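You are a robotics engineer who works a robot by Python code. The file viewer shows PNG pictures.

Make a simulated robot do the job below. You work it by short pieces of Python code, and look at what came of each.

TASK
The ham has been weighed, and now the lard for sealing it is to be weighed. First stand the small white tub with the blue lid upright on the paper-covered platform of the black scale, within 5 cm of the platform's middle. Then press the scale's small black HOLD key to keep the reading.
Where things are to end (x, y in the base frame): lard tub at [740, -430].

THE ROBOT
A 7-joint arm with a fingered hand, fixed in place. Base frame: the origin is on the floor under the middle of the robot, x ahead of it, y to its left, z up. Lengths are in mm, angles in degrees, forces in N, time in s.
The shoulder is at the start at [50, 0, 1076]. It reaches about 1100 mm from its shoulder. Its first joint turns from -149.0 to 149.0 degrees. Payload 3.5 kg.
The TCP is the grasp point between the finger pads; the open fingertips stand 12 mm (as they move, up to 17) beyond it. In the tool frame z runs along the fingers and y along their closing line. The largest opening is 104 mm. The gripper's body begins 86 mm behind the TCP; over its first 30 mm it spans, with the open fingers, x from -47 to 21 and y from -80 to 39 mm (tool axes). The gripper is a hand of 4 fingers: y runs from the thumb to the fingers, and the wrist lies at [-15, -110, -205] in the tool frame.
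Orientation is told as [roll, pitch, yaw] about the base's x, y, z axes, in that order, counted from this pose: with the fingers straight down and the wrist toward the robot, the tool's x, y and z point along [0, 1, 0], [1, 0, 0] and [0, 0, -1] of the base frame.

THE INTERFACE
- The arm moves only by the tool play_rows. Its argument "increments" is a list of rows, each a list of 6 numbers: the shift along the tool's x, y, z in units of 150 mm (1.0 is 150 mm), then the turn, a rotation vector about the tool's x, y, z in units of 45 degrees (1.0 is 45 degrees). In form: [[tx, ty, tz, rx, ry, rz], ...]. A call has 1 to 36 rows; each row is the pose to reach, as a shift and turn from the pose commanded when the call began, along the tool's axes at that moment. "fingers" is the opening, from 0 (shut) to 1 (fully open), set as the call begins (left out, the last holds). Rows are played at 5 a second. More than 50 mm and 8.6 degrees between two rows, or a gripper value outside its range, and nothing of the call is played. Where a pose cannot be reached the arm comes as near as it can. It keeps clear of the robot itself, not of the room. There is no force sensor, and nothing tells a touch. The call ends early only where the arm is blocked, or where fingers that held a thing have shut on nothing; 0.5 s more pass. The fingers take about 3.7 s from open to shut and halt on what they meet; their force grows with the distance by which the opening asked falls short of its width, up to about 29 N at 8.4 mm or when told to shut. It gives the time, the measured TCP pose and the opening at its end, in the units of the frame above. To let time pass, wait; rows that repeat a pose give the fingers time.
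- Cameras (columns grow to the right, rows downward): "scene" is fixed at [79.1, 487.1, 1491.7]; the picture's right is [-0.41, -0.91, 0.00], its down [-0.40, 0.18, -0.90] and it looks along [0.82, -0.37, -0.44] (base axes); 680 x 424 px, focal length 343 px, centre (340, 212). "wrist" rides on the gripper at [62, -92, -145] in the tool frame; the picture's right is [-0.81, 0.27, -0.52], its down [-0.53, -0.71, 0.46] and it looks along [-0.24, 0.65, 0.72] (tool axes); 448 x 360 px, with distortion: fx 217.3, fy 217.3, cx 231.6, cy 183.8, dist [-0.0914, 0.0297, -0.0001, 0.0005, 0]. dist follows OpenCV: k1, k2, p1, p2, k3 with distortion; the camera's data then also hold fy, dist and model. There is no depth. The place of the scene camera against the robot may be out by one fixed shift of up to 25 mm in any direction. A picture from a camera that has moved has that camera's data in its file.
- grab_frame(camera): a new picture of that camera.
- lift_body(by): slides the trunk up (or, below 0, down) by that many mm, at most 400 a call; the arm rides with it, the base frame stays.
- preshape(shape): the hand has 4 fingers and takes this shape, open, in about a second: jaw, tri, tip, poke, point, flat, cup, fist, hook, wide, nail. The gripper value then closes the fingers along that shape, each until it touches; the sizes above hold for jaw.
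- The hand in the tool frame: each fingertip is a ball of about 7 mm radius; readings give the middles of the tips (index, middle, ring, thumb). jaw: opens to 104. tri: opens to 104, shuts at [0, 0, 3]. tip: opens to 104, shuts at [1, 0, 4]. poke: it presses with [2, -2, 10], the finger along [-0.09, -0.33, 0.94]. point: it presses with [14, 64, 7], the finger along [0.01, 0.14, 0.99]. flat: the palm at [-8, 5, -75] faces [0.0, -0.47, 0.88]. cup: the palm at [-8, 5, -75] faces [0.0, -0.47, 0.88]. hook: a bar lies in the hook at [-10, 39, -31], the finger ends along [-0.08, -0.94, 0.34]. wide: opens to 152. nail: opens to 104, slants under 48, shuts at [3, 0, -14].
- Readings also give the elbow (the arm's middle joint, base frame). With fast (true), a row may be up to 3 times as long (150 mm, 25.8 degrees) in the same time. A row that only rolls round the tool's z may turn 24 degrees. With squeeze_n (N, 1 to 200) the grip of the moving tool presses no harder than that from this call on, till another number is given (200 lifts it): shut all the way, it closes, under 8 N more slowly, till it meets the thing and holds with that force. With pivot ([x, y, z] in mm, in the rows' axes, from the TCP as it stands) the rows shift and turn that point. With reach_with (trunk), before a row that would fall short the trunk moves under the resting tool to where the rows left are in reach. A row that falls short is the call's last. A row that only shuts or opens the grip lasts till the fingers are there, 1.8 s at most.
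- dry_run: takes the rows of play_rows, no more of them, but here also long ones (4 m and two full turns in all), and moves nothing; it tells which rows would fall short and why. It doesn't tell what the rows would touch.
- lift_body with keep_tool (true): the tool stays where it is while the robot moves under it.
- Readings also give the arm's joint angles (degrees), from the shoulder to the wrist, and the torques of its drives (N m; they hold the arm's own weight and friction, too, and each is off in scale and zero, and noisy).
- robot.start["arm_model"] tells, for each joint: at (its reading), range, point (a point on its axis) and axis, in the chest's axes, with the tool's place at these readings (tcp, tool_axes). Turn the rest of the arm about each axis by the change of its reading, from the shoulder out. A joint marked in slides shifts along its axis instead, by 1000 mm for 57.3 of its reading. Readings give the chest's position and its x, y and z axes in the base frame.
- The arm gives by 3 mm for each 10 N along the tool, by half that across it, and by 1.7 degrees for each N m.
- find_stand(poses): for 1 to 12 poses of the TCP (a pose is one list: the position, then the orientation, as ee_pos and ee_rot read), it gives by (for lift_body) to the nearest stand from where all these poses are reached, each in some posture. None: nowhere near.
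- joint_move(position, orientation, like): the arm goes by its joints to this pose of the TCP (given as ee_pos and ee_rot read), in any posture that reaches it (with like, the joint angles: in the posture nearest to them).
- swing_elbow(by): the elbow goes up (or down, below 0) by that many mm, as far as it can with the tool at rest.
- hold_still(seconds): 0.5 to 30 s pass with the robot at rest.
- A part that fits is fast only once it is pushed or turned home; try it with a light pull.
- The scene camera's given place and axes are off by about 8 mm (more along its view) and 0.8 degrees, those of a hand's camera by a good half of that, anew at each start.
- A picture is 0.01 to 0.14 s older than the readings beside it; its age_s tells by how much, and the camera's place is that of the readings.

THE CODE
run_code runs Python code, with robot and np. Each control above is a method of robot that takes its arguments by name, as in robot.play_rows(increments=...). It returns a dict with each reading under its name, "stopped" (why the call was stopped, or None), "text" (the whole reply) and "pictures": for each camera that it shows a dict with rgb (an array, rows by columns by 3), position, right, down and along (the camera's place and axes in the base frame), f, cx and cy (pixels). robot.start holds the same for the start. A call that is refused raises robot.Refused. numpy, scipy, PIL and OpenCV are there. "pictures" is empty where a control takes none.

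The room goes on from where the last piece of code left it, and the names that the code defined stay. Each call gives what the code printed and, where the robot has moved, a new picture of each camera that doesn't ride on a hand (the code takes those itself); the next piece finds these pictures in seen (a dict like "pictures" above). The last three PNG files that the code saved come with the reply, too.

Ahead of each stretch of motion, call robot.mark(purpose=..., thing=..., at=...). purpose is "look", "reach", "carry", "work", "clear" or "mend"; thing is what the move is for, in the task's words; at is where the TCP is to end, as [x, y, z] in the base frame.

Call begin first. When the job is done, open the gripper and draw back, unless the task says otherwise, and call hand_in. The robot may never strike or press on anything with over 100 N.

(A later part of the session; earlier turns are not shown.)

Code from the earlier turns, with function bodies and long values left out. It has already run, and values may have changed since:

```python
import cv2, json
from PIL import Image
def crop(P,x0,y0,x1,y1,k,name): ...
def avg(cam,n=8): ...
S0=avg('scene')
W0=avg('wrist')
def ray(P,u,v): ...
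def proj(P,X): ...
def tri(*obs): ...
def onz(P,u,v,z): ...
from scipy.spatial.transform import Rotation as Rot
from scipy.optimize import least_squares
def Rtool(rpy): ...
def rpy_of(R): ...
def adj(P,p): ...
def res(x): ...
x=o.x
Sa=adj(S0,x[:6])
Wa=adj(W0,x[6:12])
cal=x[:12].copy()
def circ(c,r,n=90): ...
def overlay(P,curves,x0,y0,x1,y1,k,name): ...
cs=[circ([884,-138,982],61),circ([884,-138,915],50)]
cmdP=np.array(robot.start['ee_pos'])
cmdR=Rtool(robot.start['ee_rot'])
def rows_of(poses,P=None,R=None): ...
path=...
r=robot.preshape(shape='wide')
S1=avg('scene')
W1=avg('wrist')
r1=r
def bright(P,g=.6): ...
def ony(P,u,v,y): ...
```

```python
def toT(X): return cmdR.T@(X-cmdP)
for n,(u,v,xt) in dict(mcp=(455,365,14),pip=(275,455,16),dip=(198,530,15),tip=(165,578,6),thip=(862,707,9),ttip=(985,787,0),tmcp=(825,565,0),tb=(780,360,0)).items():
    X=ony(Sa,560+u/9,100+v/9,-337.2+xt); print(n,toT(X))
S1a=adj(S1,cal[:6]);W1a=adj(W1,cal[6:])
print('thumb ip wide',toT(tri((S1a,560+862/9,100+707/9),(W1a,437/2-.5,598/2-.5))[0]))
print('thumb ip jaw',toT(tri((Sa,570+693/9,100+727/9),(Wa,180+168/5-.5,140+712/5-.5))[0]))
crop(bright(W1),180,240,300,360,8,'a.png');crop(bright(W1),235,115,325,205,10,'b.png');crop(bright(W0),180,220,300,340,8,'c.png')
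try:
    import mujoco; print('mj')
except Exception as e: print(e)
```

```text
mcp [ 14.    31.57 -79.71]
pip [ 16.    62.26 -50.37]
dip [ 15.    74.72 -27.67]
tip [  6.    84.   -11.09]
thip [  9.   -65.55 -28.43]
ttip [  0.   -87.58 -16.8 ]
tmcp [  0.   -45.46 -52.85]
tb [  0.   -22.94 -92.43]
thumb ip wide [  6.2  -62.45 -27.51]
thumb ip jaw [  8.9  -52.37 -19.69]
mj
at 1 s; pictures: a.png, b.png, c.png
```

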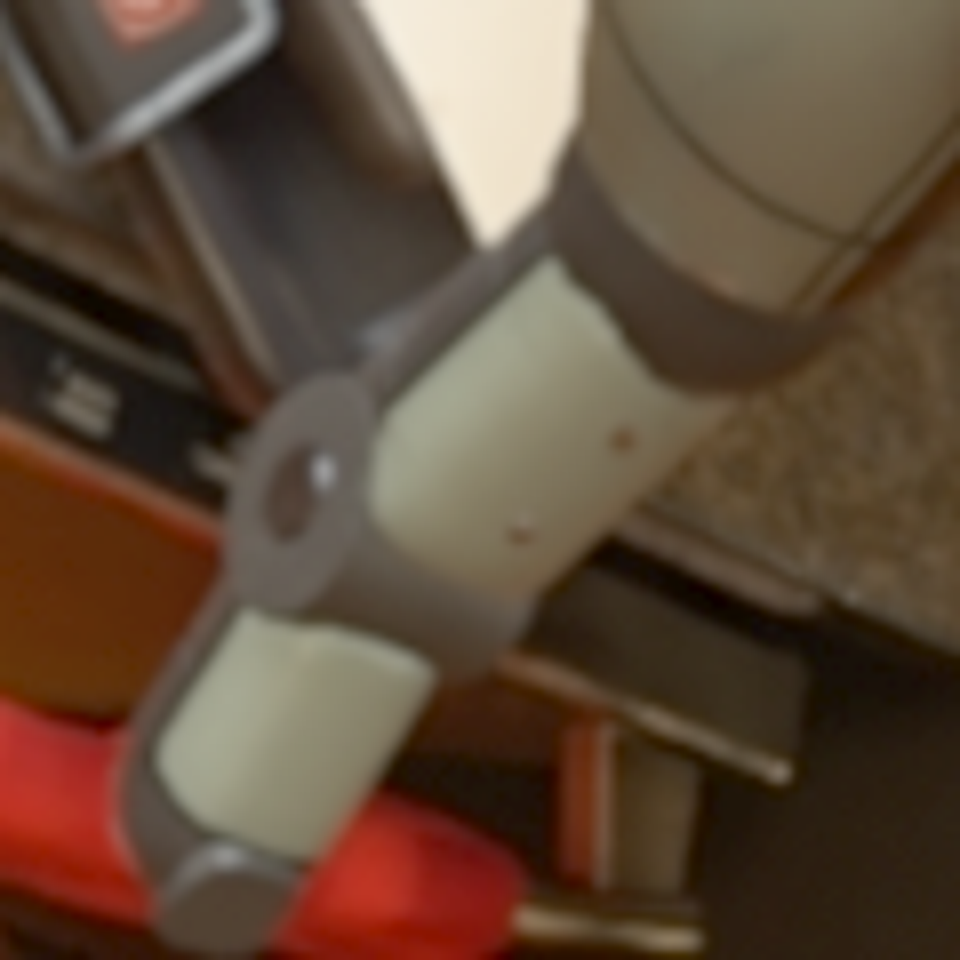

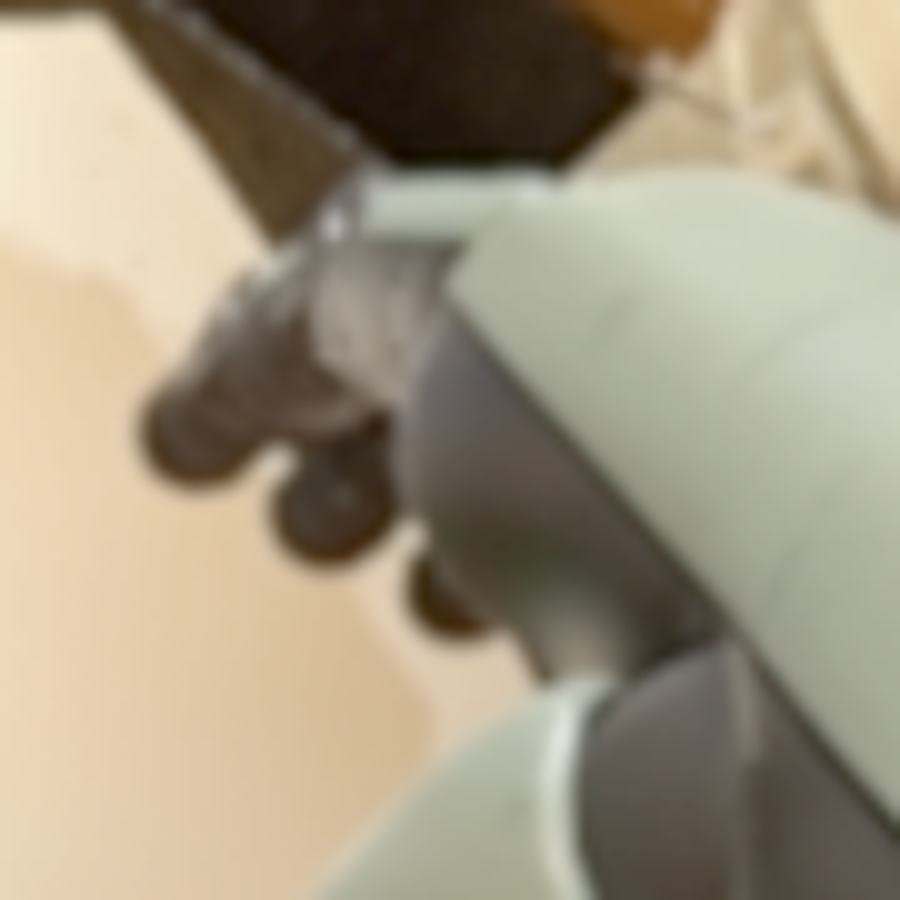

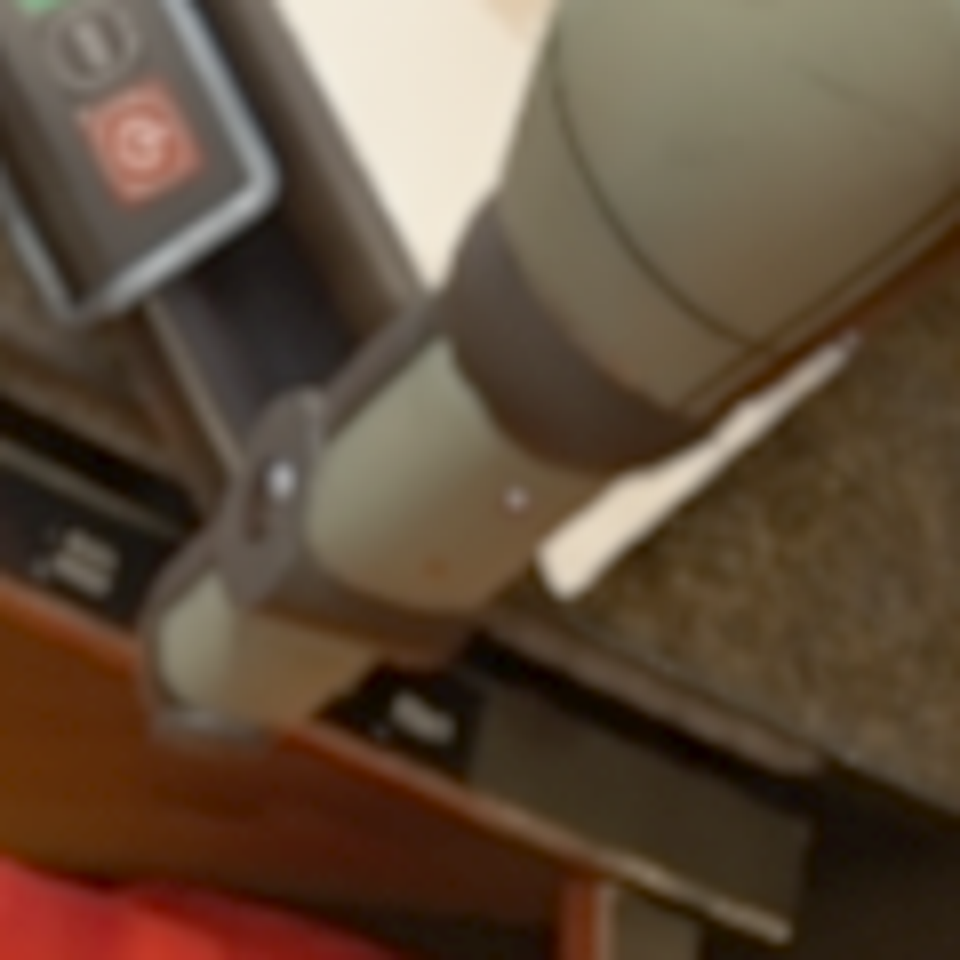

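```python
from scipy.optimize import linprog
FW=np.array([[30,-80],[60,-51],[73,-29],[83,-13.5]]);FJ=np.array([[30,-80],[42,-36],[50.5,-13],[59,3.]]);FS=np.array([[30,-80],[12,-39],[6,-14],[7,4.]])
TW=np.array([[-23,-92],[-44,-53],[-63,-28],[-83,-14.4]]);TJ=np.array([[-23,-92],[-41,-50],[-52.5,-19.5],[-60,2.]]);TS=np.array([[-23,-92],[-25,-48],[-14,-19],[-8,3.]])
def chain(i,w):
    A,B,C=(TW,TJ,TS) if i==3 else (FW,FJ,FS)
    yz=B+(A-B)*(w-104)/48 if w>104 else C+(B-C)*w/104
    xs=[np.linspace(12,6,4),np.linspace(-11,-11,4),np.linspace(-35,-28,4),np.zeros(4)][i]
    J=np.c_[xs,yz]+[0,0,[0,1,-3,0][i]]
    t=np.linspace(0,3,61); P=np.stack([np.interp(t,range(4),J[:,k]) for k in range(3)],1)
    return P,np.interp(t,range(4),[13,10,8.5,7.7] if i==3 else [9,8,7.3,7])
def mk(rb=52,rt=60,rl=64,h=70):
    return np.array([[0,0],[rb,0],[rt,h-7],[rl,h-7],[rl,h],[0,h]],float)
def near(P,poly):
    r=np.hypot(P[:,0],P[:,1]);q=np.c_[r,P[:,2]];best=np.full(len(P),1e9);cp=np.zeros_like(q)
    for a,b in zip(poly[:-1],poly[1:]):
        t=np.clip((q-a)@(b-a)/((b-a)@(b-a)),0,1);c=a+t[:,None]*(b-a);d=np.linalg.norm(q-c,axis=1);m=d<best;best[m]=d[m];cp[m]=c[m]
    return best,np.c_[P[:,:2]/r[:,None]*cp[:,:1],cp[:,1]]
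def Rside(psi,phi,rho=0):
    z=np.array([np.cos(np.radians(phi)),0,-np.sin(np.radians(phi))]);y=np.array([0,-1.,0]);R=np.stack([np.cross(y,z),y,z],1)
    return Rot.from_euler('z',psi,degrees=True).as_matrix()@R@Rot.from_euler('z',rho,degrees=True).as_matrix()
def contacts(p,R,poly):
    cs=[];low=1e9
    for i in range(4):
        for w in np.arange(152,60,-1.):
            P,rad=chain(i,w);Pb=p+P@R.T;d,c=near(Pb,poly);k=np.argmin(d-rad)
            if d[k]-rad[k]<0: break
        else: return None
        if w==152: return None
        low=min(low,(Pb[:,2]-rad).min())
        v=R@(chain(i,w-1)[0][k]-P[k]);cs.append((c[k],(c[k]-Pb[k])/d[k],v/np.linalg.norm(v),w,k))
    return cs,low
def need(cs,Wt=5,F=27,tor=0):
    com=np.array([0,0,35.])
    def ok(mu):
        cols=[];own=[]
        for i,(c,n,v,w,k) in enumerate(cs):
            a=np.cross(n,[0,0,1.]);a/=np.linalg.norm(a)+1e-9;b=np.cross(n,a)
            for t in np.arange(16)*np.pi/8:
              for e in ((0,) if tor==0 else (-1,-.5,0,.5,1)):
                f=n+mu*np.cos(e)*(np.cos(t)*a+np.sin(t)*b);cols.append(np.r_[f,np.cross(c-com,f)+n*tor*np.sin(e)]);own.append(i)
        A=np.array(cols).T;own=np.array(own);O=np.array([own==i for i in range(4)],float)
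        return linprog(np.zeros(len(own)),A_eq=A,b_eq=[0,0,Wt,0,0,0],A_ub=O,b_ub=[F/2.6]*3+[F]).status==0
    lo,hi=.1,2
    for _ in range(8):
        m=(lo+hi)/2
        if ok(m):hi=m
        else:lo=m
    return hi
poly=mk()
for phi,ds,hs in [(90,[0],[66,62,58]),(60,[10,20],[50,58]),(45,[15,22,28],[35,42,50]),(30,[12,18,24,30],[38,45]),(15,[12,18,24,30],[40,47])]:
    for h in hs:
        for d in ds:
            c=contacts(np.array([-d+(5 if phi==90 else 0),0,h]),Rside(0,phi),poly)
            if c: print(phi,h,d,'mu',round(need(c[0]),2),round(need(c[0],tor=3),2),'low',round(c[1]),[(int(x[3]),int(x[4]),int(x[0][2])) for x in c[0]])
```

```text
90 66 0 mu 0.98 0.98 low 64 [(127, 57, 70), (129, 56, 70), (120, 58, 70), (128, 57, 70)]
90 62 0 mu 1.0 1.0 low 61 [(130, 53, 70), (132, 52, 70), (123, 54, 70), (134, 54, 70)]
90 58 0 mu 1.38 1.38 low 58 [(134, 49, 70), (136, 49, 70), (126, 50, 70), (140, 50, 70)]
60 50 20 mu 0.89 0.88 low 29 [(135, 42, 70), (126, 30, 70), (77, 60, 36), (151, 40, 70)]
60 58 10 mu 1.3 1.3 low 39 [(133, 51, 70), (133, 39, 70), (112, 36, 63), (141, 47, 70)]
60 58 20 mu 1.22 1.22 low 37 [(129, 50, 70), (124, 38, 70), (87, 36, 63), (134, 46, 70)]
45 35 28 mu 1.35 1.29 low 8 [(127, 30, 63), (93, 45, 33), (62, 60, 15), (121, 30, 63)]
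45 42 22 mu 1.22 1.15 low 15 [(134, 32, 70), (110, 20, 63), (77, 60, 22), (149, 29, 70)]
45 42 28 mu 1.21 1.14 low 15 [(127, 31, 70), (96, 42, 42), (65, 60, 22), (125, 36, 63)]
45 50 22 mu 1.03 0.95 low 23 [(131, 40, 70), (117, 30, 63), (80, 60, 30), (142, 36, 70)]
45 50 28 mu 1.15 1.08 low 23 [(126, 39, 70), (106, 29, 63), (68, 60, 30), (125, 38, 68)]
30 38 18 mu 1.27 1.24 low 7 [(131, 30, 63), (109, 40, 36), (89, 60, 14), (130, 27, 63)]
30 38 24 mu 0.96 0.88 low 7 [(123, 30, 63), (102, 44, 33), (81, 60, 14), (106, 49, 44)]
30 38 30 mu 0.92 0.84 low 7 [(114, 29, 63), (93, 56, 28), (70, 60, 14), (99, 60, 37)]
30 45 18 mu 1.09 1.01 low 14 [(131, 34, 66), (111, 40, 43), (91, 60, 21), (141, 33, 63)]
30 45 24 mu 1.18 1.13 low 14 [(125, 39, 63), (104, 43, 41), (83, 60, 21), (120, 35, 63)]
30 45 30 mu 0.83 0.76 low 14 [(119, 39, 63), (95, 55, 36), (72, 60, 21), (101, 58, 45)]
15 40 12 mu 1.03 0.92 low 6 [(127, 25, 63), (115, 40, 34), (103, 47, 15), (124, 39, 47)]
15 40 18 mu 1.1 0.98 low 6 [(118, 25, 63), (110, 41, 33), (96, 56, 14), (112, 45, 45)]
15 40 24 mu 0.82 0.72 low 6 [(112, 40, 52), (104, 47, 31), (90, 60, 13), (105, 56, 41)]
15 40 30 mu 0.81 0.72 low 6 [(106, 47, 50), (97, 57, 29), (82, 60, 13), (100, 60, 40)]
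15 47 12 mu 1.22 1.22 low 13 [(132, 35, 63), (117, 40, 41), (105, 46, 22), (135, 29, 63)]
15 47 18 mu 0.92 0.83 low 13 [(126, 37, 63), (111, 41, 40), (98, 55, 21), (115, 43, 52)]
15 47 24 mu 0.86 0.76 low 13 [(120, 39, 63), (106, 47, 39), (92, 60, 20), (107, 54, 49)]
15 47 30 mu 0.83 0.75 low 13 [(113, 40, 63), (99, 56, 37), (84, 60, 20), (102, 60, 47)]
at 1 s; pictures: none, as the robot has not moved
```

```python
import itertools,time
t0=time.time();out=[]
for phi,rho,d,h in itertools.product([0,6,12],[-8,-4,0,4],[20,24,28,32],[40,46]):
    c=contacts(np.array([-d,0,h]),Rside(0,phi,rho),poly)
    if c: out.append((round(need(c[0],tor=3),2),round(need(c[0]),2),phi,rho,d,h,round(c[1]),[(int(x[3]),int(x[4]),int(x[0][2])) for x in c[0]]))
for o_ in sorted(out)[:45]: print(o_)
print(time.time()-t0)
```

```text
(0.63, 0.72, 0, 4, 24, 40, -6, [(108, 48, 44), (106, 48, 26), (100, 55, 8), (106, 58, 45)])
(0.63, 0.74, 0, 0, 24, 40, -4, [(109, 47, 48), (106, 48, 29), (97, 56, 12), (105, 58, 40)])
(0.63, 0.75, 0, -4, 24, 40, -2, [(111, 48, 52), (106, 48, 33), (94, 58, 16), (105, 58, 36)])
(0.63, 0.76, 0, -8, 24, 40, 1, [(113, 48, 56), (106, 48, 37), (92, 59, 20), (104, 59, 32)])
(0.64, 0.75, 0, 0, 28, 40, -4, [(106, 52, 47), (102, 53, 29), (93, 60, 12), (102, 60, 40)])
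(0.64, 0.75, 6, -8, 24, 46, 15, [(123, 46, 63), (107, 48, 44), (92, 60, 26), (105, 58, 38)])
(0.65, 0.75, 0, 4, 28, 40, -6, [(104, 52, 43), (103, 52, 26), (96, 60, 9), (104, 60, 45)])
(0.65, 0.77, 0, -4, 28, 40, -2, [(107, 52, 51), (102, 53, 33), (90, 60, 16), (101, 60, 36)])
(0.65, 0.77, 0, 0, 28, 46, 2, [(107, 51, 53), (104, 52, 35), (95, 60, 18), (104, 60, 46)])
(0.66, 0.75, 0, 4, 24, 46, 0, [(109, 48, 50), (108, 48, 32), (102, 54, 14), (108, 57, 51)])
(0.66, 0.75, 0, 4, 28, 46, 0, [(106, 52, 49), (104, 52, 31), (98, 60, 15), (105, 60, 51)])
(0.66, 0.76, 0, 0, 24, 46, 2, [(110, 47, 54), (107, 48, 35), (99, 55, 18), (107, 57, 46)])
(0.66, 0.76, 6, 4, 28, 40, 1, [(105, 50, 44), (101, 54, 26), (92, 60, 9), (104, 60, 44)])
(0.66, 0.77, 0, 0, 20, 40, -4, [(113, 43, 48), (109, 44, 29), (101, 50, 11), (108, 53, 40)])
(0.66, 0.77, 6, 0, 24, 40, 4, [(110, 45, 49), (105, 48, 30), (94, 60, 12), (105, 57, 41)])
(0.66, 0.77, 6, 4, 28, 46, 7, [(106, 50, 50), (103, 53, 32), (94, 60, 15), (105, 60, 50)])
(0.66, 0.78, 6, -4, 24, 40, 6, [(112, 45, 53), (105, 48, 34), (92, 60, 16), (104, 58, 36)])
(0.67, 0.77, 6, 4, 24, 40, 1, [(108, 46, 45), (105, 48, 26), (97, 59, 9), (107, 56, 45)])
(0.67, 0.78, 0, -8, 28, 40, 1, [(110, 52, 55), (103, 53, 37), (88, 60, 20), (101, 60, 32)])
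(0.67, 0.78, 0, -4, 20, 40, -2, [(114, 44, 52), (109, 44, 33), (98, 52, 15), (108, 53, 36)])
(0.67, 0.78, 6, -4, 28, 40, 6, [(109, 49, 52), (101, 53, 33), (88, 60, 16), (101, 60, 36)])
(0.67, 0.78, 6, 0, 28, 40, 4, [(106, 49, 48), (101, 53, 30), (90, 60, 13), (102, 60, 40)])
(0.67, 0.78, 6, 0, 28, 46, 10, [(108, 49, 54), (103, 52, 36), (92, 60, 19), (104, 60, 46)])
(0.67, 0.78, 12, -8, 24, 46, 19, [(125, 43, 65), (107, 47, 45), (90, 60, 26), (104, 58, 38)])
(0.68, 0.78, 12, 0, 28, 40, 6, [(107, 47, 49), (100, 54, 30), (86, 60, 13), (102, 60, 40)])
(0.68, 0.78, 12, 4, 28, 40, 2, [(105, 47, 45), (100, 55, 26), (88, 60, 9), (104, 60, 44)])
(0.68, 0.8, 0, -8, 20, 40, 1, [(117, 44, 56), (110, 44, 37), (96, 53, 19), (107, 54, 32)])
(0.68, 0.8, 0, -8, 24, 46, 7, [(121, 47, 63), (107, 48, 43), (94, 58, 26), (106, 58, 38)])
(0.69, 0.78, 0, 4, 20, 40, -6, [(111, 44, 44), (110, 44, 26), (104, 49, 7), (110, 52, 45)])
(0.69, 0.79, 0, 0, 20, 46, 2, [(114, 43, 54), (111, 44, 35), (103, 49, 17), (110, 52, 46)])
(0.69, 0.79, 6, -8, 20, 46, 15, [(127, 41, 64), (111, 43, 44), (96, 55, 26), (108, 53, 39)])
(0.69, 0.79, 6, -8, 28, 46, 15, [(120, 49, 63), (104, 52, 43), (88, 60, 26), (102, 60, 38)])
(0.69, 0.8, 0, -4, 32, 40, -2, [(104, 56, 51), (98, 59, 33), (86, 60, 16), (98, 60, 36)])
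(0.69, 0.8, 6, 0, 24, 46, 10, [(111, 45, 55), (106, 48, 36), (96, 59, 18), (107, 56, 47)])
(0.69, 0.8, 12, -8, 28, 46, 18, [(121, 47, 64), (104, 51, 44), (85, 60, 26), (101, 60, 38)])
(0.69, 0.8, 12, -4, 28, 40, 9, [(110, 46, 54), (101, 53, 34), (85, 60, 16), (101, 60, 36)])
(0.69, 0.81, 0, 0, 32, 40, -4, [(102, 57, 47), (98, 59, 29), (89, 60, 12), (99, 60, 40)])
(0.69, 0.81, 6, -4, 20, 40, 6, [(116, 41, 54), (109, 44, 34), (96, 55, 16), (107, 53, 37)])
(0.69, 0.82, 0, -8, 28, 46, 7, [(118, 51, 63), (104, 52, 43), (90, 60, 26), (103, 60, 38)])
(0.7, 0.8, 6, 4, 24, 46, 7, [(110, 45, 51), (107, 48, 32), (99, 58, 15), (108, 55, 51)])
(0.7, 0.81, 12, 0, 24, 40, 6, [(111, 42, 51), (104, 48, 31), (91, 60, 13), (105, 56, 41)])
(0.7, 0.81, 12, 4, 28, 46, 8, [(107, 47, 52), (101, 54, 32), (90, 60, 15), (106, 59, 51)])
(0.71, 0.81, 0, -8, 32, 40, 1, [(106, 56, 55), (98, 59, 37), (84, 60, 19), (97, 60, 33)])
(0.71, 0.81, 0, 4, 32, 40, -6, [(100, 58, 43), (99, 58, 26), (92, 60, 9), (100, 60, 44)])
(0.71, 0.81, 0, 4, 32, 46, 0, [(102, 57, 49), (100, 58, 31), (93, 60, 15), (102, 60, 51)])
18.810285329818726
at 1 s; pictures: none, as the robot has not moved
```

```python
from scipy.spatial.transform import Slerp
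fb=onz(Sa,235,243,914);print('faucet',fb,'spout',ony(Sa,237,210,fb[1]),'top',ony(Sa,222,138,fb[1]))
for uv in [(442,287),(378,230),(300,345),(272,258)]: print(onz(Sa,*uv,914))
tub=np.array([884,-138,913.])
psi=-48
Rg=Rside(psi,10,-2);a=np.array([np.cos(np.radians(psi)),np.sin(np.radians(psi)),0])
grasp=tub-26*a+[0,0,43];hover=tub-100*a+[0,0,80]
def ease(n,acc=.25):
    t=np.linspace(0,1,400);v=np.minimum(1,np.minimum(t,1-t)/acc);v=np.sin(v*np.pi/2);s=np.cumsum(v);s/=s[-1]
    return np.interp(np.arange(1,n+1)/n,t,s)
def bez(C,s):
    C=np.array(C,float)
    while len(C)>1:C=C[:-1]*(1-s)+C[1:]*s
    return C[0]
def curve(C,Ra,Rb,n,acc=.25):
    sl=Slerp([0,1],Rot.from_matrix([Ra,Rb]));return [(bez(C,s),sl(min(s,1)).as_matrix()) for s in ease(n,acc)]
def steps(poses):
    ps=[(cmdP,cmdR)]+poses
    return max(np.linalg.norm(b[0]-a[0]) for a,b in zip(ps,ps[1:])),max(np.degrees(Rot.from_matrix(a[1].T@b[1]).magnitude()) for a,b in zip(ps,ps[1:]))
P1=curve([cmdP,(cmdP+hover)/2+[20,50,40],hover],cmdR,Rg,23)
print(steps(P1),rpy_of(Rg),hover)
M=robot.start['arm_model']
def fk(q):
    T=np.eye(4)
    for i in range(7):
        d=q[i]-M['at'][i];ax=np.array(M['axis'][i]);p=np.array(M['point'][i]);A=np.eye(4)
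        if M['slides'][i]:A[:3,3]=ax*d*1000/57.3
        else: A[:3,:3]=Rot.from_rotvec(ax*np.radians(d)).as_matrix();A[:3,3]=p-A[:3,:3]@p
        T=T@A
    return T[:3,:3]@M['tcp']+T[:3,3]+[0,0,1075.3],T[:3,:3]@np.array(M['tool_axes']).T
def ik(p,R,q0):
    def f(q):
        a,b=fk(q);return np.r_[a-p,3*Rot.from_matrix(b.T@R).as_rotvec(degrees=True),.01*(q-q0)]
    return least_squares(f,q0).x
q=np.array(M['at'])
more=[(grasp,Rg),(grasp+[0,0,90],Rg),(np.array([740,-430,1046])-26*a,Rg),(np.array([740,-430,1015])-26*a,Rg)]
for p,R in P1+more:
    q=ik(p,R,q);print(p,p+R@[-15,-110,-205],q)
print(robot.dry_run(increments=rows_of(P1+more))['text'])
```

```text
faucet [1043.3  405.6  914. ] spout [ 834.39  405.6  1122.16] top [ 944.47  405.6  1268.66]
[607.4 -49.  914. ]
[936.1 -46.8 914. ]
[574.  344.6 914. ]
[914.3 319.8 914. ]
(np.float64(28.696621333542193), np.float64(7.788343969963977)) [  79.99   -1.97 -137.65] [817.09 -63.69 993.  ]
[ 457.07 -334.36 1215.9 ] [ 343.99 -348.66 1419.26] [ 50.02 127.05   6.47   3.3   28.21 -99.1  -37.5 ]
[ 465.7  -326.41 1212.74] [ 345.11 -338.5  1411.89] [ 49.07 126.88   6.18   3.01  28.22 -96.5  -34.55]
[ 479.18 -314.12 1207.63] [ 347.29 -322.01 1399.71] [ 47.44 126.54   5.72   2.55  27.88 -92.25 -29.89]
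[ 496.43 -298.6  1200.78] [ 351.01 -299.83 1383.  ] [ 45.04 125.95   5.13   1.96  26.76 -86.49 -23.78]
[ 516.07 -281.22 1192.52] [ 356.75 -273.17 1362.52] [ 41.83 125.     4.46   1.29  24.43 -79.5  -16.43]
[ 536.62 -263.4  1183.36] [ 364.75 -243.81 1339.65] [ 37.89 123.62   3.78   0.61  20.57 -71.77  -7.96]
[ 557.03 -246.06 1173.7 ] [ 375.01 -213.28 1315.63] [ 33.38 121.77   3.18   0.01  14.97 -63.83   1.75]
[ 577.22 -229.29 1163.59] [ 387.69 -181.97 1290.83] [ 28.4  119.36   2.69  -0.48   7.16 -56.04  13.33]
[ 597.18 -213.08 1153.03] [ 402.93 -150.15 1265.53] [ 23.1  116.41   2.35  -0.82  -3.43 -49.03  27.61]
[ 616.92 -197.43 1142.02] [ 420.81 -118.1  1240.  ] [ 17.69 112.95   2.19  -0.98 -17.23 -43.76  45.21]
[ 636.43 -182.35 1130.56] [ 441.38  -86.13 1214.5 ] [ 12.41 109.15   2.24  -0.93 -33.51 -41.32  65.62]
[ 655.71 -167.84 1118.64] [ 464.6   -54.55 1189.3 ] [  7.47 105.23   2.51  -0.66 -49.76 -42.34  86.43]
[ 674.77 -153.89 1106.28] [ 490.41  -23.67 1164.63] [  3.04 101.42   2.98  -0.19 -63.2  -46.39 104.89]
[ 693.61 -140.5  1093.46] [ 518.69    6.19 1140.74] [ -0.81  97.91   3.65   0.48 -72.82 -52.38 119.98]
[ 712.21 -127.68 1080.19] [ 549.25   34.73 1117.81] [ -4.04  94.82   4.49   1.32 -79.08 -59.3  132.12]
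[ 730.6  -115.42 1066.47] [ 581.88   61.67 1096.04] [ -6.67  92.18   5.46   2.29 -82.85 -66.48 142.14]
[ 748.75 -103.72 1052.29] [ 616.32   86.72 1075.56] [ -8.76  89.99   6.52   3.35 -84.83 -73.55 150.76]
[ 766.58  -92.66 1037.76] [ 652.04  109.52 1056.6 ] [-10.36  88.22   7.65   4.48 -85.51 -80.28 158.43]
[ 783.17  -82.75 1023.65] [ 686.77  128.89 1040.09] [-11.49  86.87   8.75   5.58 -85.23 -86.27 165.15]
[ 797.35  -74.57 1011.13] [ 717.41  143.86 1026.9 ] [-12.21  85.92   9.72   6.55 -84.42 -91.13 170.75]
[ 808.16  -68.54 1001.31] [ 741.22  154.19 1017.45] [-12.62  85.31  10.47   7.3  -83.46 -94.66 174.99]
[814.89 -64.87 995.06] [ 756.2   160.13 1011.85] [-12.81  84.98  10.94   7.77 -82.73 -96.78 177.64]
[817.09 -63.69 993.  ] [ 761.12  161.98 1010.05] [-12.87  84.87  11.1    7.93 -82.47 -97.46 178.51]
[ 866.6  -118.68  956.  ] [810.63 106.99 973.05] [ -8.04  82.41  12.32   9.15 -82.85 -92.38 180.35]
[ 866.6  -118.68 1046.  ] [ 810.63  106.99 1063.05] [ -8.04  89.08  12.12   8.95 -83.17 -93.2  173.72]
[ 722.6  -410.68 1046.  ] [ 666.63 -185.01 1063.05] [ 16.68  88.89   8.56   5.39 -83.16 -68.63 170.94]
[ 722.6  -410.68 1015.  ] [ 666.63 -185.01 1032.05] [ 16.68  86.13   8.6    5.43 -84.24 -68.33 173.89]
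would fall short: row 21, 22, 23, 24, 25 (row 21: joint 7 at its end (1 is at the shoulder); short by 7.0 mm and 2.0 degrees; another posture of the arm reaches the last pose; with reach_with the robot looks for a place from which the rows are in reach)
fingertips at the last pose, as now bent (base frame): [[656.0, -456.0, 1025.0], [652.0, -456.0, 1008.0], [648.0, -451.0, 992.0], [774.0, -344.0, 1013.0]]
at 1 s; pictures: scene
```

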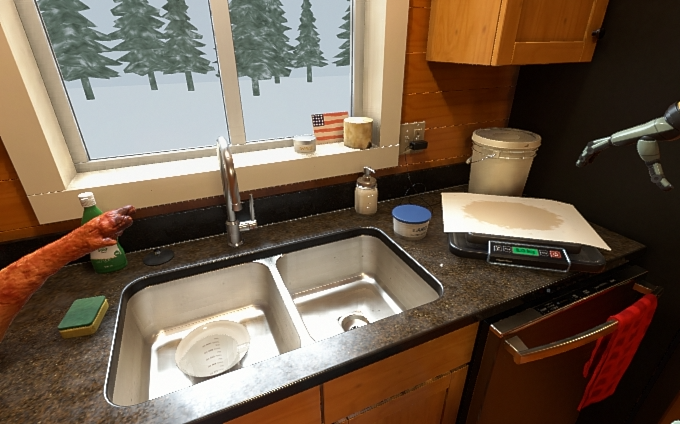

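```python
q0=np.array(M['at']);qh=ik(hover,Rg,np.array([-12.9,84.9,11.1,7.9,97.5,97.5,-1.5]));print(qh)
def plan(C,qa,qb,ss,Ra,Rb):
    out=[];q=qa.copy();qs=[]
    ea=Rot.from_matrix(Ra@fk(qa)[1].T).as_rotvec();eb=Rot.from_matrix(Rb@fk(qb)[1].T).as_rotvec()
    for s in ss:
        p=bez(C,s);w=qa[4:]+(qb[4:]-qa[4:])*s
        mkq=lambda v:np.r_[v[0],v[1],v[2],v[2],w]
        v=least_squares(lambda v:fk(mkq(v))[0]-p,[q[0],q[1],q[2:4].mean()]).x;q=mkq(v);qs.append(q)
        out.append((p,(Rot.from_rotvec(ea*(1-s)+eb*s)*Rot.from_matrix(fk(q)[1])).as_matrix()))
    return out,qs
P1,qs=plan([cmdP,[690,-290,1200],[760,-110,1130],hover],q0,qh,ease(25,.22),cmdR,Rg)
for (p,R),q in zip(P1,qs): print(p,R[:,2],q, round(min((p+R@np.array(c))[2] for c in itertools.product([-47,23],[-92,94],[-129,-6]))))
print(steps(P1))
print(robot.dry_run(increments=rows_of(P1+more))['text'])
```

```text
[-12.88  84.87  11.11   7.91  97.55  97.45  -1.49]
[ 459.05 -336.16 1216.63] [ 0.03 -0.01 -1.  ] [ 50.06 127.01   4.89   4.89  28.43 -98.47 -38.19] 1220
[ 472.94 -333.05 1215.49] [ 0.09 -0.01 -1.  ] [ 49.5  126.51   4.65   4.65  29.83 -94.51 -37.45] 1213
[ 493.85 -327.58 1213.46] [ 0.19 -0.02 -0.98] [ 48.57 125.51   4.28   4.28  32.01 -88.31 -36.29] 1202
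[ 519.25 -319.58 1210.39] [ 0.3  -0.01 -0.95] [ 47.24 123.87   3.8    3.8   34.81 -80.39 -34.81] 1188
[ 546.35 -309.23 1206.27] [ 0.43  0.   -0.9 ] [ 45.5  121.53   3.29   3.29  37.99 -71.38 -33.12] 1170
[ 572.66 -297.21 1201.25] [ 0.54  0.03 -0.84] [ 43.34 118.68   2.8    2.8   41.3  -62.   -31.36] 1152
[ 597.16 -284.06 1195.46] [ 0.64  0.06 -0.77] [ 40.79 115.5    2.37   2.37  44.61 -52.6  -29.6 ] 1135
[ 619.9  -269.97 1188.9 ] [ 0.72  0.08 -0.69] [ 37.83 112.13   2.03   2.03  47.93 -43.21 -27.84] 1119
[ 640.98 -255.12 1181.57] [ 0.79  0.1  -0.61] [ 34.47 108.68   1.76   1.76  51.24 -33.81 -26.08] 1103
[ 660.5  -239.68 1173.45] [ 0.84  0.12 -0.53] [ 30.74 105.29   1.59   1.59  54.56 -24.41 -24.32] 1089
[ 678.56 -223.81 1164.54] [ 0.89  0.12 -0.45] [ 26.71 102.06   1.51   1.51  57.87 -15.02 -22.56] 1076
[ 695.25 -207.7  1154.83] [ 0.92  0.11 -0.37] [ 22.44  99.05   1.53   1.53  61.19  -5.62 -20.8 ] 1065
[ 710.68 -191.51 1144.31] [ 0.95  0.09 -0.3 ] [ 18.02  96.34   1.65   1.65  64.5    3.77 -19.04] 1054
[ 724.95 -175.42 1132.96] [ 0.97  0.06 -0.24] [ 13.54  93.94   1.88   1.88  67.82  13.17 -17.28] 1045
[ 738.15 -159.6  1120.79] [ 0.98  0.01 -0.19] [  9.11  91.89   2.23   2.23  71.13  22.57 -15.52] 1035
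[ 750.39 -144.23 1107.77] [ 0.99 -0.05 -0.15] [  4.82  90.17   2.69   2.69  74.45  31.96 -13.76] 1026
[ 761.76 -129.46 1093.91] [ 0.98 -0.12 -0.12] [  0.79  88.78   3.28   3.28  77.76  41.36 -12.  ] 1017
[ 772.36 -115.49 1079.19] [ 0.97 -0.21 -0.11] [ -2.88  87.69   3.99   3.99  81.08  50.75 -10.24] 1008
[ 782.3  -102.48 1063.6 ] [ 0.95 -0.3  -0.1 ] [-6.09 86.86  4.85  4.85 84.39 60.15 -8.48] 998
[ 791.64  -90.62 1047.17] [ 0.91 -0.41 -0.1 ] [-8.76 86.23  5.84  5.84 87.7  69.53 -6.72] 987
[ 800.14  -80.51 1030.65] [ 0.85 -0.51 -0.12] [-10.73  85.76   6.9    6.9   90.86  78.49  -5.04] 975
[ 807.27  -72.75 1015.55] [ 0.78 -0.61 -0.14] [-11.96  85.4    7.93   7.93  93.62  86.32  -3.58] 964
[ 812.66  -67.51 1003.41] [ 0.72 -0.68 -0.16] [-12.58  85.12   8.77   8.77  95.76  92.39  -2.44] 954
[816.   -64.58 995.6 ] [ 0.67 -0.72 -0.17] [-12.83  84.94   9.33   9.33  97.11  96.2   -1.73] 947
[817.09 -63.69 993.  ] [ 0.66 -0.73 -0.17] [-12.88  84.87   9.51   9.51  97.55  97.45  -1.49] 945
(np.float64(29.367410460518194), np.float64(8.102308786433333))
every row is in reach
fingertips at the last pose, as now bent (base frame): [[656.0, -456.0, 1025.0], [652.0, -456.0, 1008.0], [648.0, -451.0, 992.0], [774.0, -344.0, 1013.0]]
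at 1 s; pictures: scene
```

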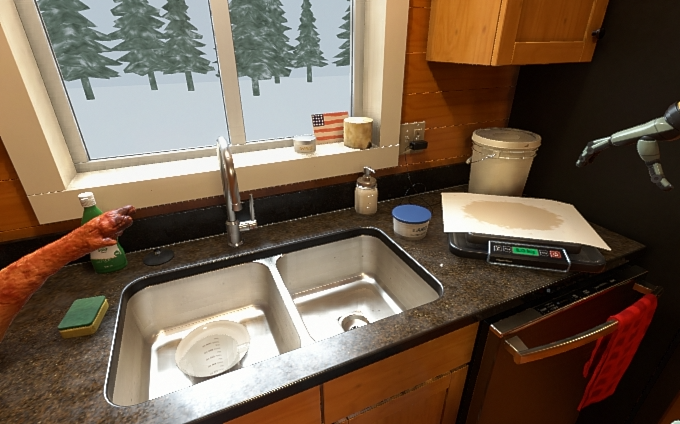

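```python
def play(poses,**kw):
    global cmdP,cmdR
    r=robot.play_rows(increments=rows_of(poses),**kw);print(r['text'])
    if r['stopped'] is None and np.linalg.norm(np.array(r['ee_pos'])-poses[-1][0])<8: cmdP,cmdR=np.array(poses[-1][0],float),poses[-1][1]
    else: cmdP,cmdR=np.array(r['ee_pos']),Rtool(r['ee_rot']);print('RESYNC',r['stopped'])
    return r
robot.mark(purpose='reach',thing='lard tub',at=[round(float(v)) for v in grasp])
r2=play(P1)
S2=avg('scene');W2=avg('wrist')
crop(bright(S2,.8),300,160,480,290,7,'a.png');crop(bright(W2,.8),0,0,448,360,3,'b.png')
```

```text
time_s: 7.1
ee_pos: [817.8, -64.0, 991.8]
ee_rot: [80.1, -1.9, -137.6]
grip_width: 151.2
shape: wide
fingertips: [[6.0, 83.6, -13.7], [-11.8, 82.6, -12.5], [-28.5, 84.2, -17.0], [0.1, -83.2, -14.4]]
joint angles: [-12.8, 84.7, 10.9, 8.2, 97.5, 97.3, -1.3]
joint torques: [0.5, 19.97, -4.0, -1.52, -1.12, -0.18, -0.06]
elbow: [663.5, 139.5, 1020.2]
joints allow a turn about the tool's z of: [170.0, -160.0]
trunk travel left (down, up): [-561.0, 149.0]
chest position: [0.2, 1.0, 1075.6]
chest axes: [[1.0, 0.0, 0.0001], [0.0, 1.0, -0.0006], [-0.0001, 0.0006, 1.0]]
at 7 s; pictures: scene, a.png, b.png
```

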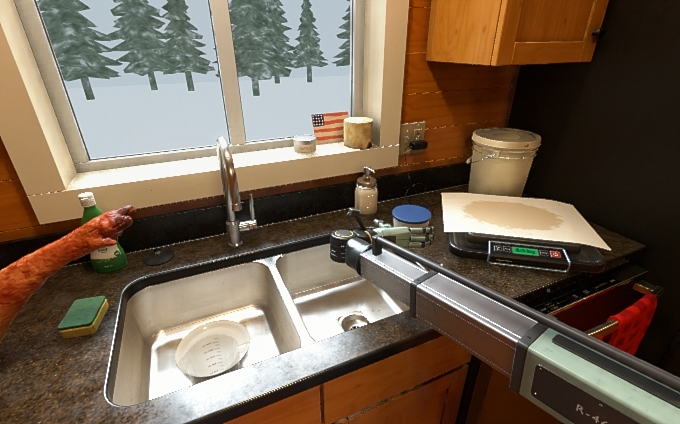

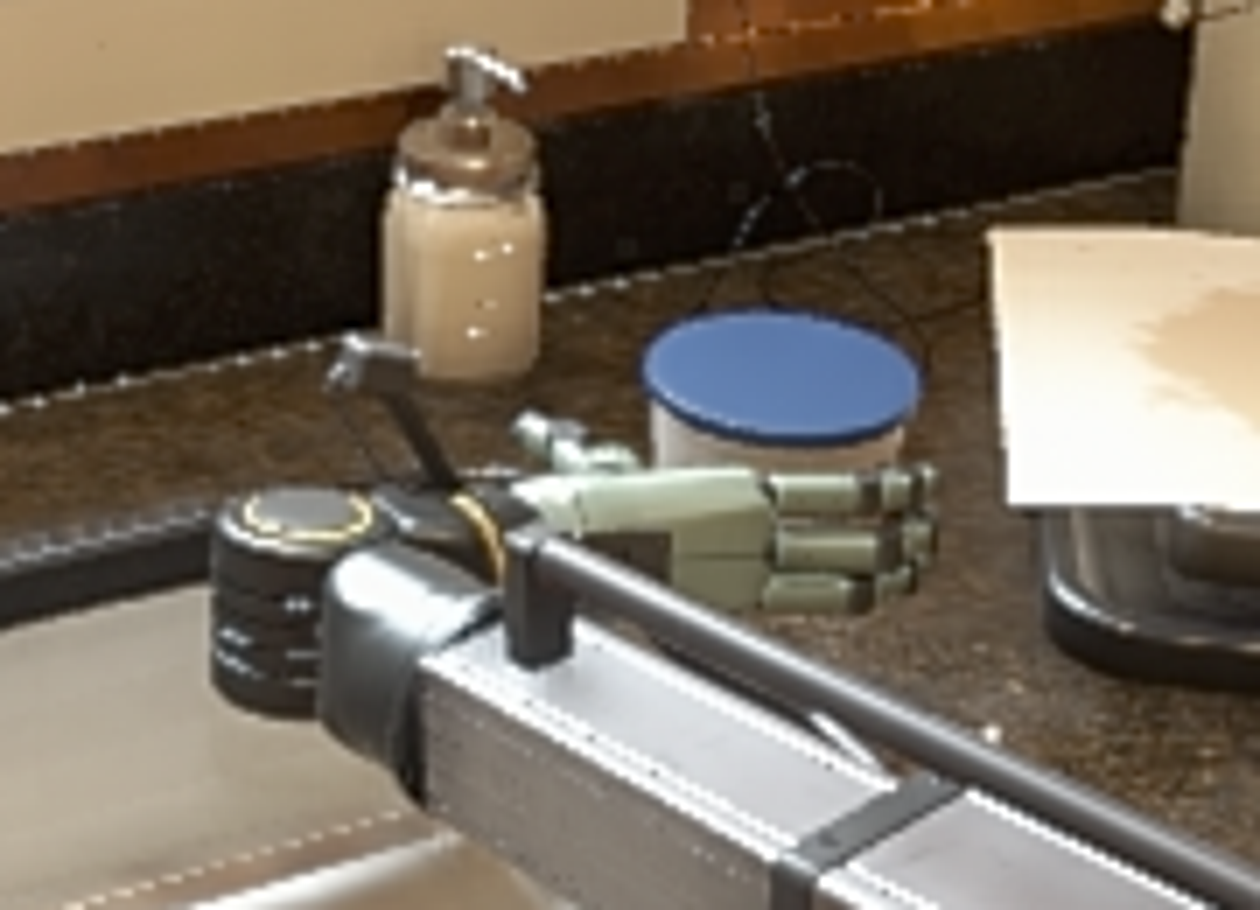

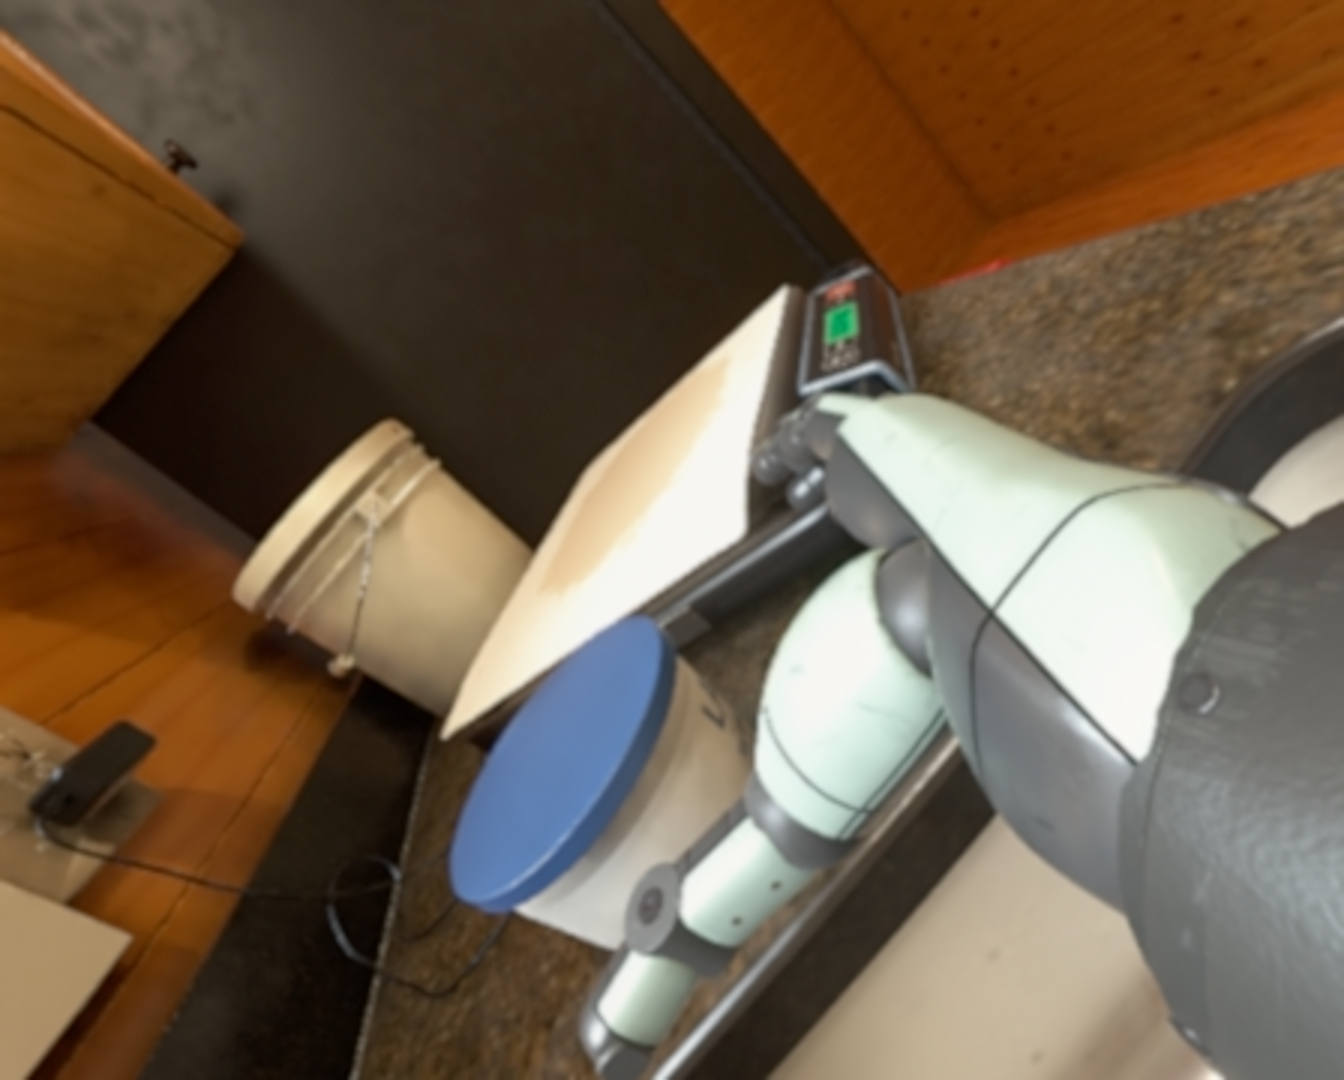

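```python
W2a=adj(W2,cal[6:]);S2a=adj(S2,cal[:6])
cs=[circ([884,-138,982],64),circ([884,-138,913],52)]
overlay(W2a,cs,135,190,275,330,8,'a.png')
tips2=np.array(r2['ee_pos'])+np.array([[6,82.5,-13.7],[-11,83,-12.5],[-28,83.3,-16.8],[0,-83.2,-14.4]])@Rtool(r2['ee_rot']).T
overlay(dict(S2a,rgb=bright(S2,.7)),[tips2],360,200,450,260,14,'b.png')
overlay(dict(W2a,rgb=bright(W2,.7)),[tips2,x[12:].reshape(-1,3)],225,80,325,190,10,'c.png')
```

```text
at 7 s; pictures: a.png, b.png, c.png
```

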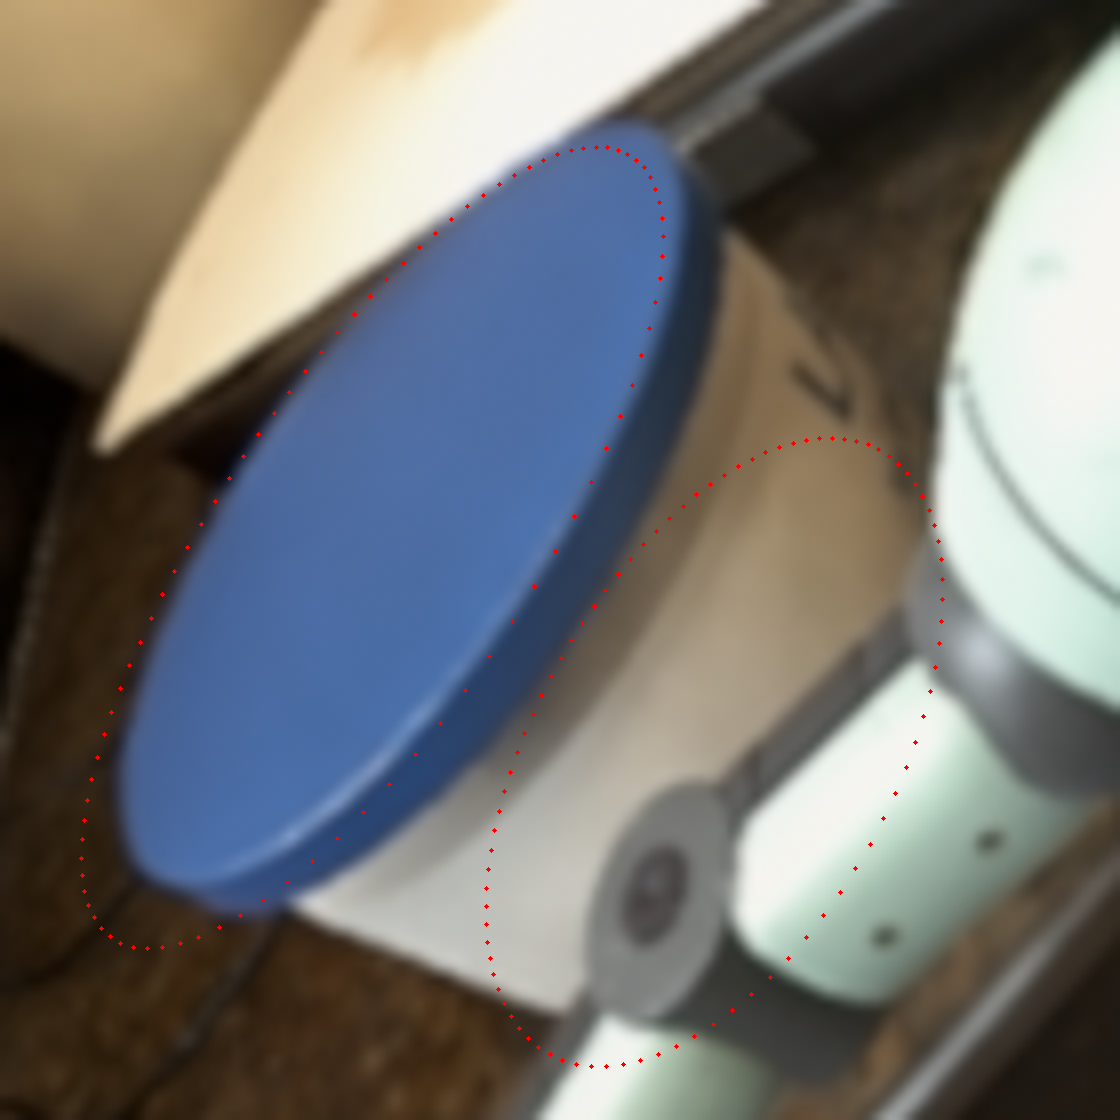

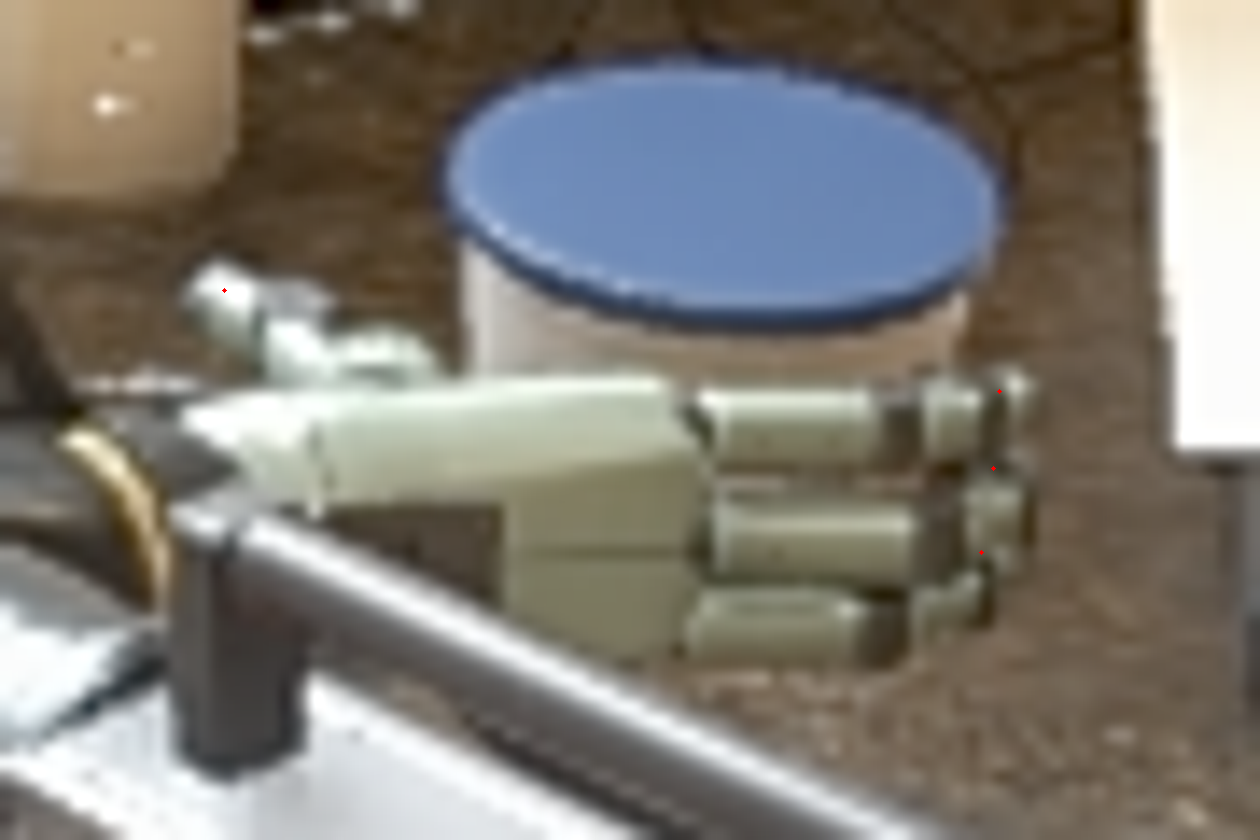

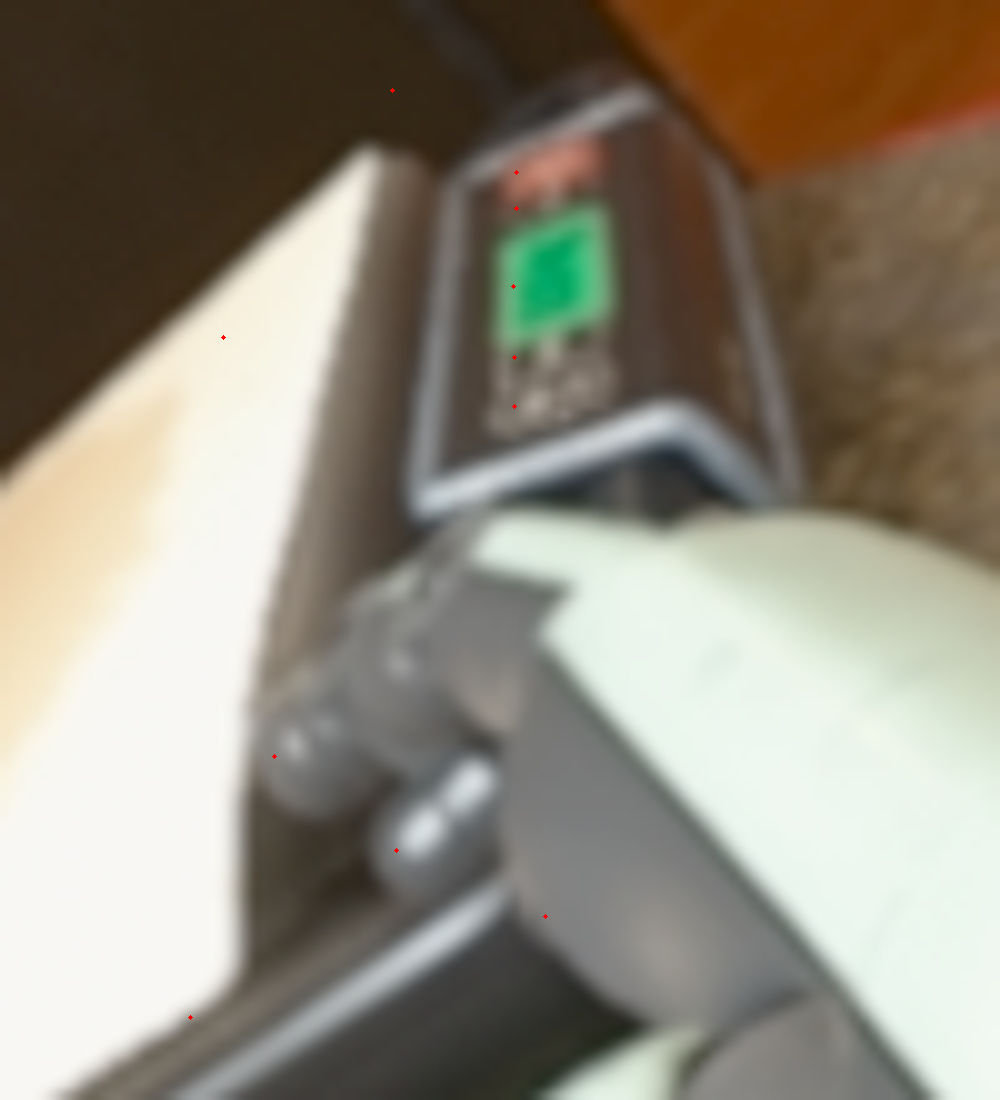

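```python
for Wx,rx in ((W0,robot.start),(W1,r1),(W2,r2)):
    R=Rtool(rx['ee_rot']);print(R.T@(Wx['position']-np.array(rx['ee_pos'])),np.round(R.T@Wx['along']*100,2),np.round(R.T@Wx['right']*100,2))
def tipsof(rx,T): return np.array(rx['ee_pos'])+np.array(T,float)@Rtool(rx['ee_rot']).T
TWd=[[6,82.5,-13.7],[-11,83,-12.5],[-28,83.3,-16.8],[0,-83.2,-14.4]]
print(proj(W1a,tipsof(r1,TWd))+.5,proj(W2a,tips2)+.5)
crop(bright(W1),240,140,300,200,14,'a.png');crop(bright(W2),240,140,300,200,14,'b.png');crop(bright(W0),225,150,285,210,14,'c.png')
```

```text
[  63.8   -91.95 -142.66] [-24.29  64.21  72.71] [-81.12  27.65 -51.52]
[  63.8   -91.9  -142.72] [-24.28  64.15  72.77] [-81.12  27.71 -51.48]
[  61.46  -91.79 -145.07] [-24.27  64.64  72.34] [-81.04  27.47 -51.74]
[[256.39 154.28]
 [268.53 163.77]
 [283.53 170.39]
 [204.81 345.91]] [[252.44 155.57]
 [264.6  165.01]
 [279.55 171.58]
 [198.65 346.08]]
at 7 s; pictures: a.png, b.png, c.png
```

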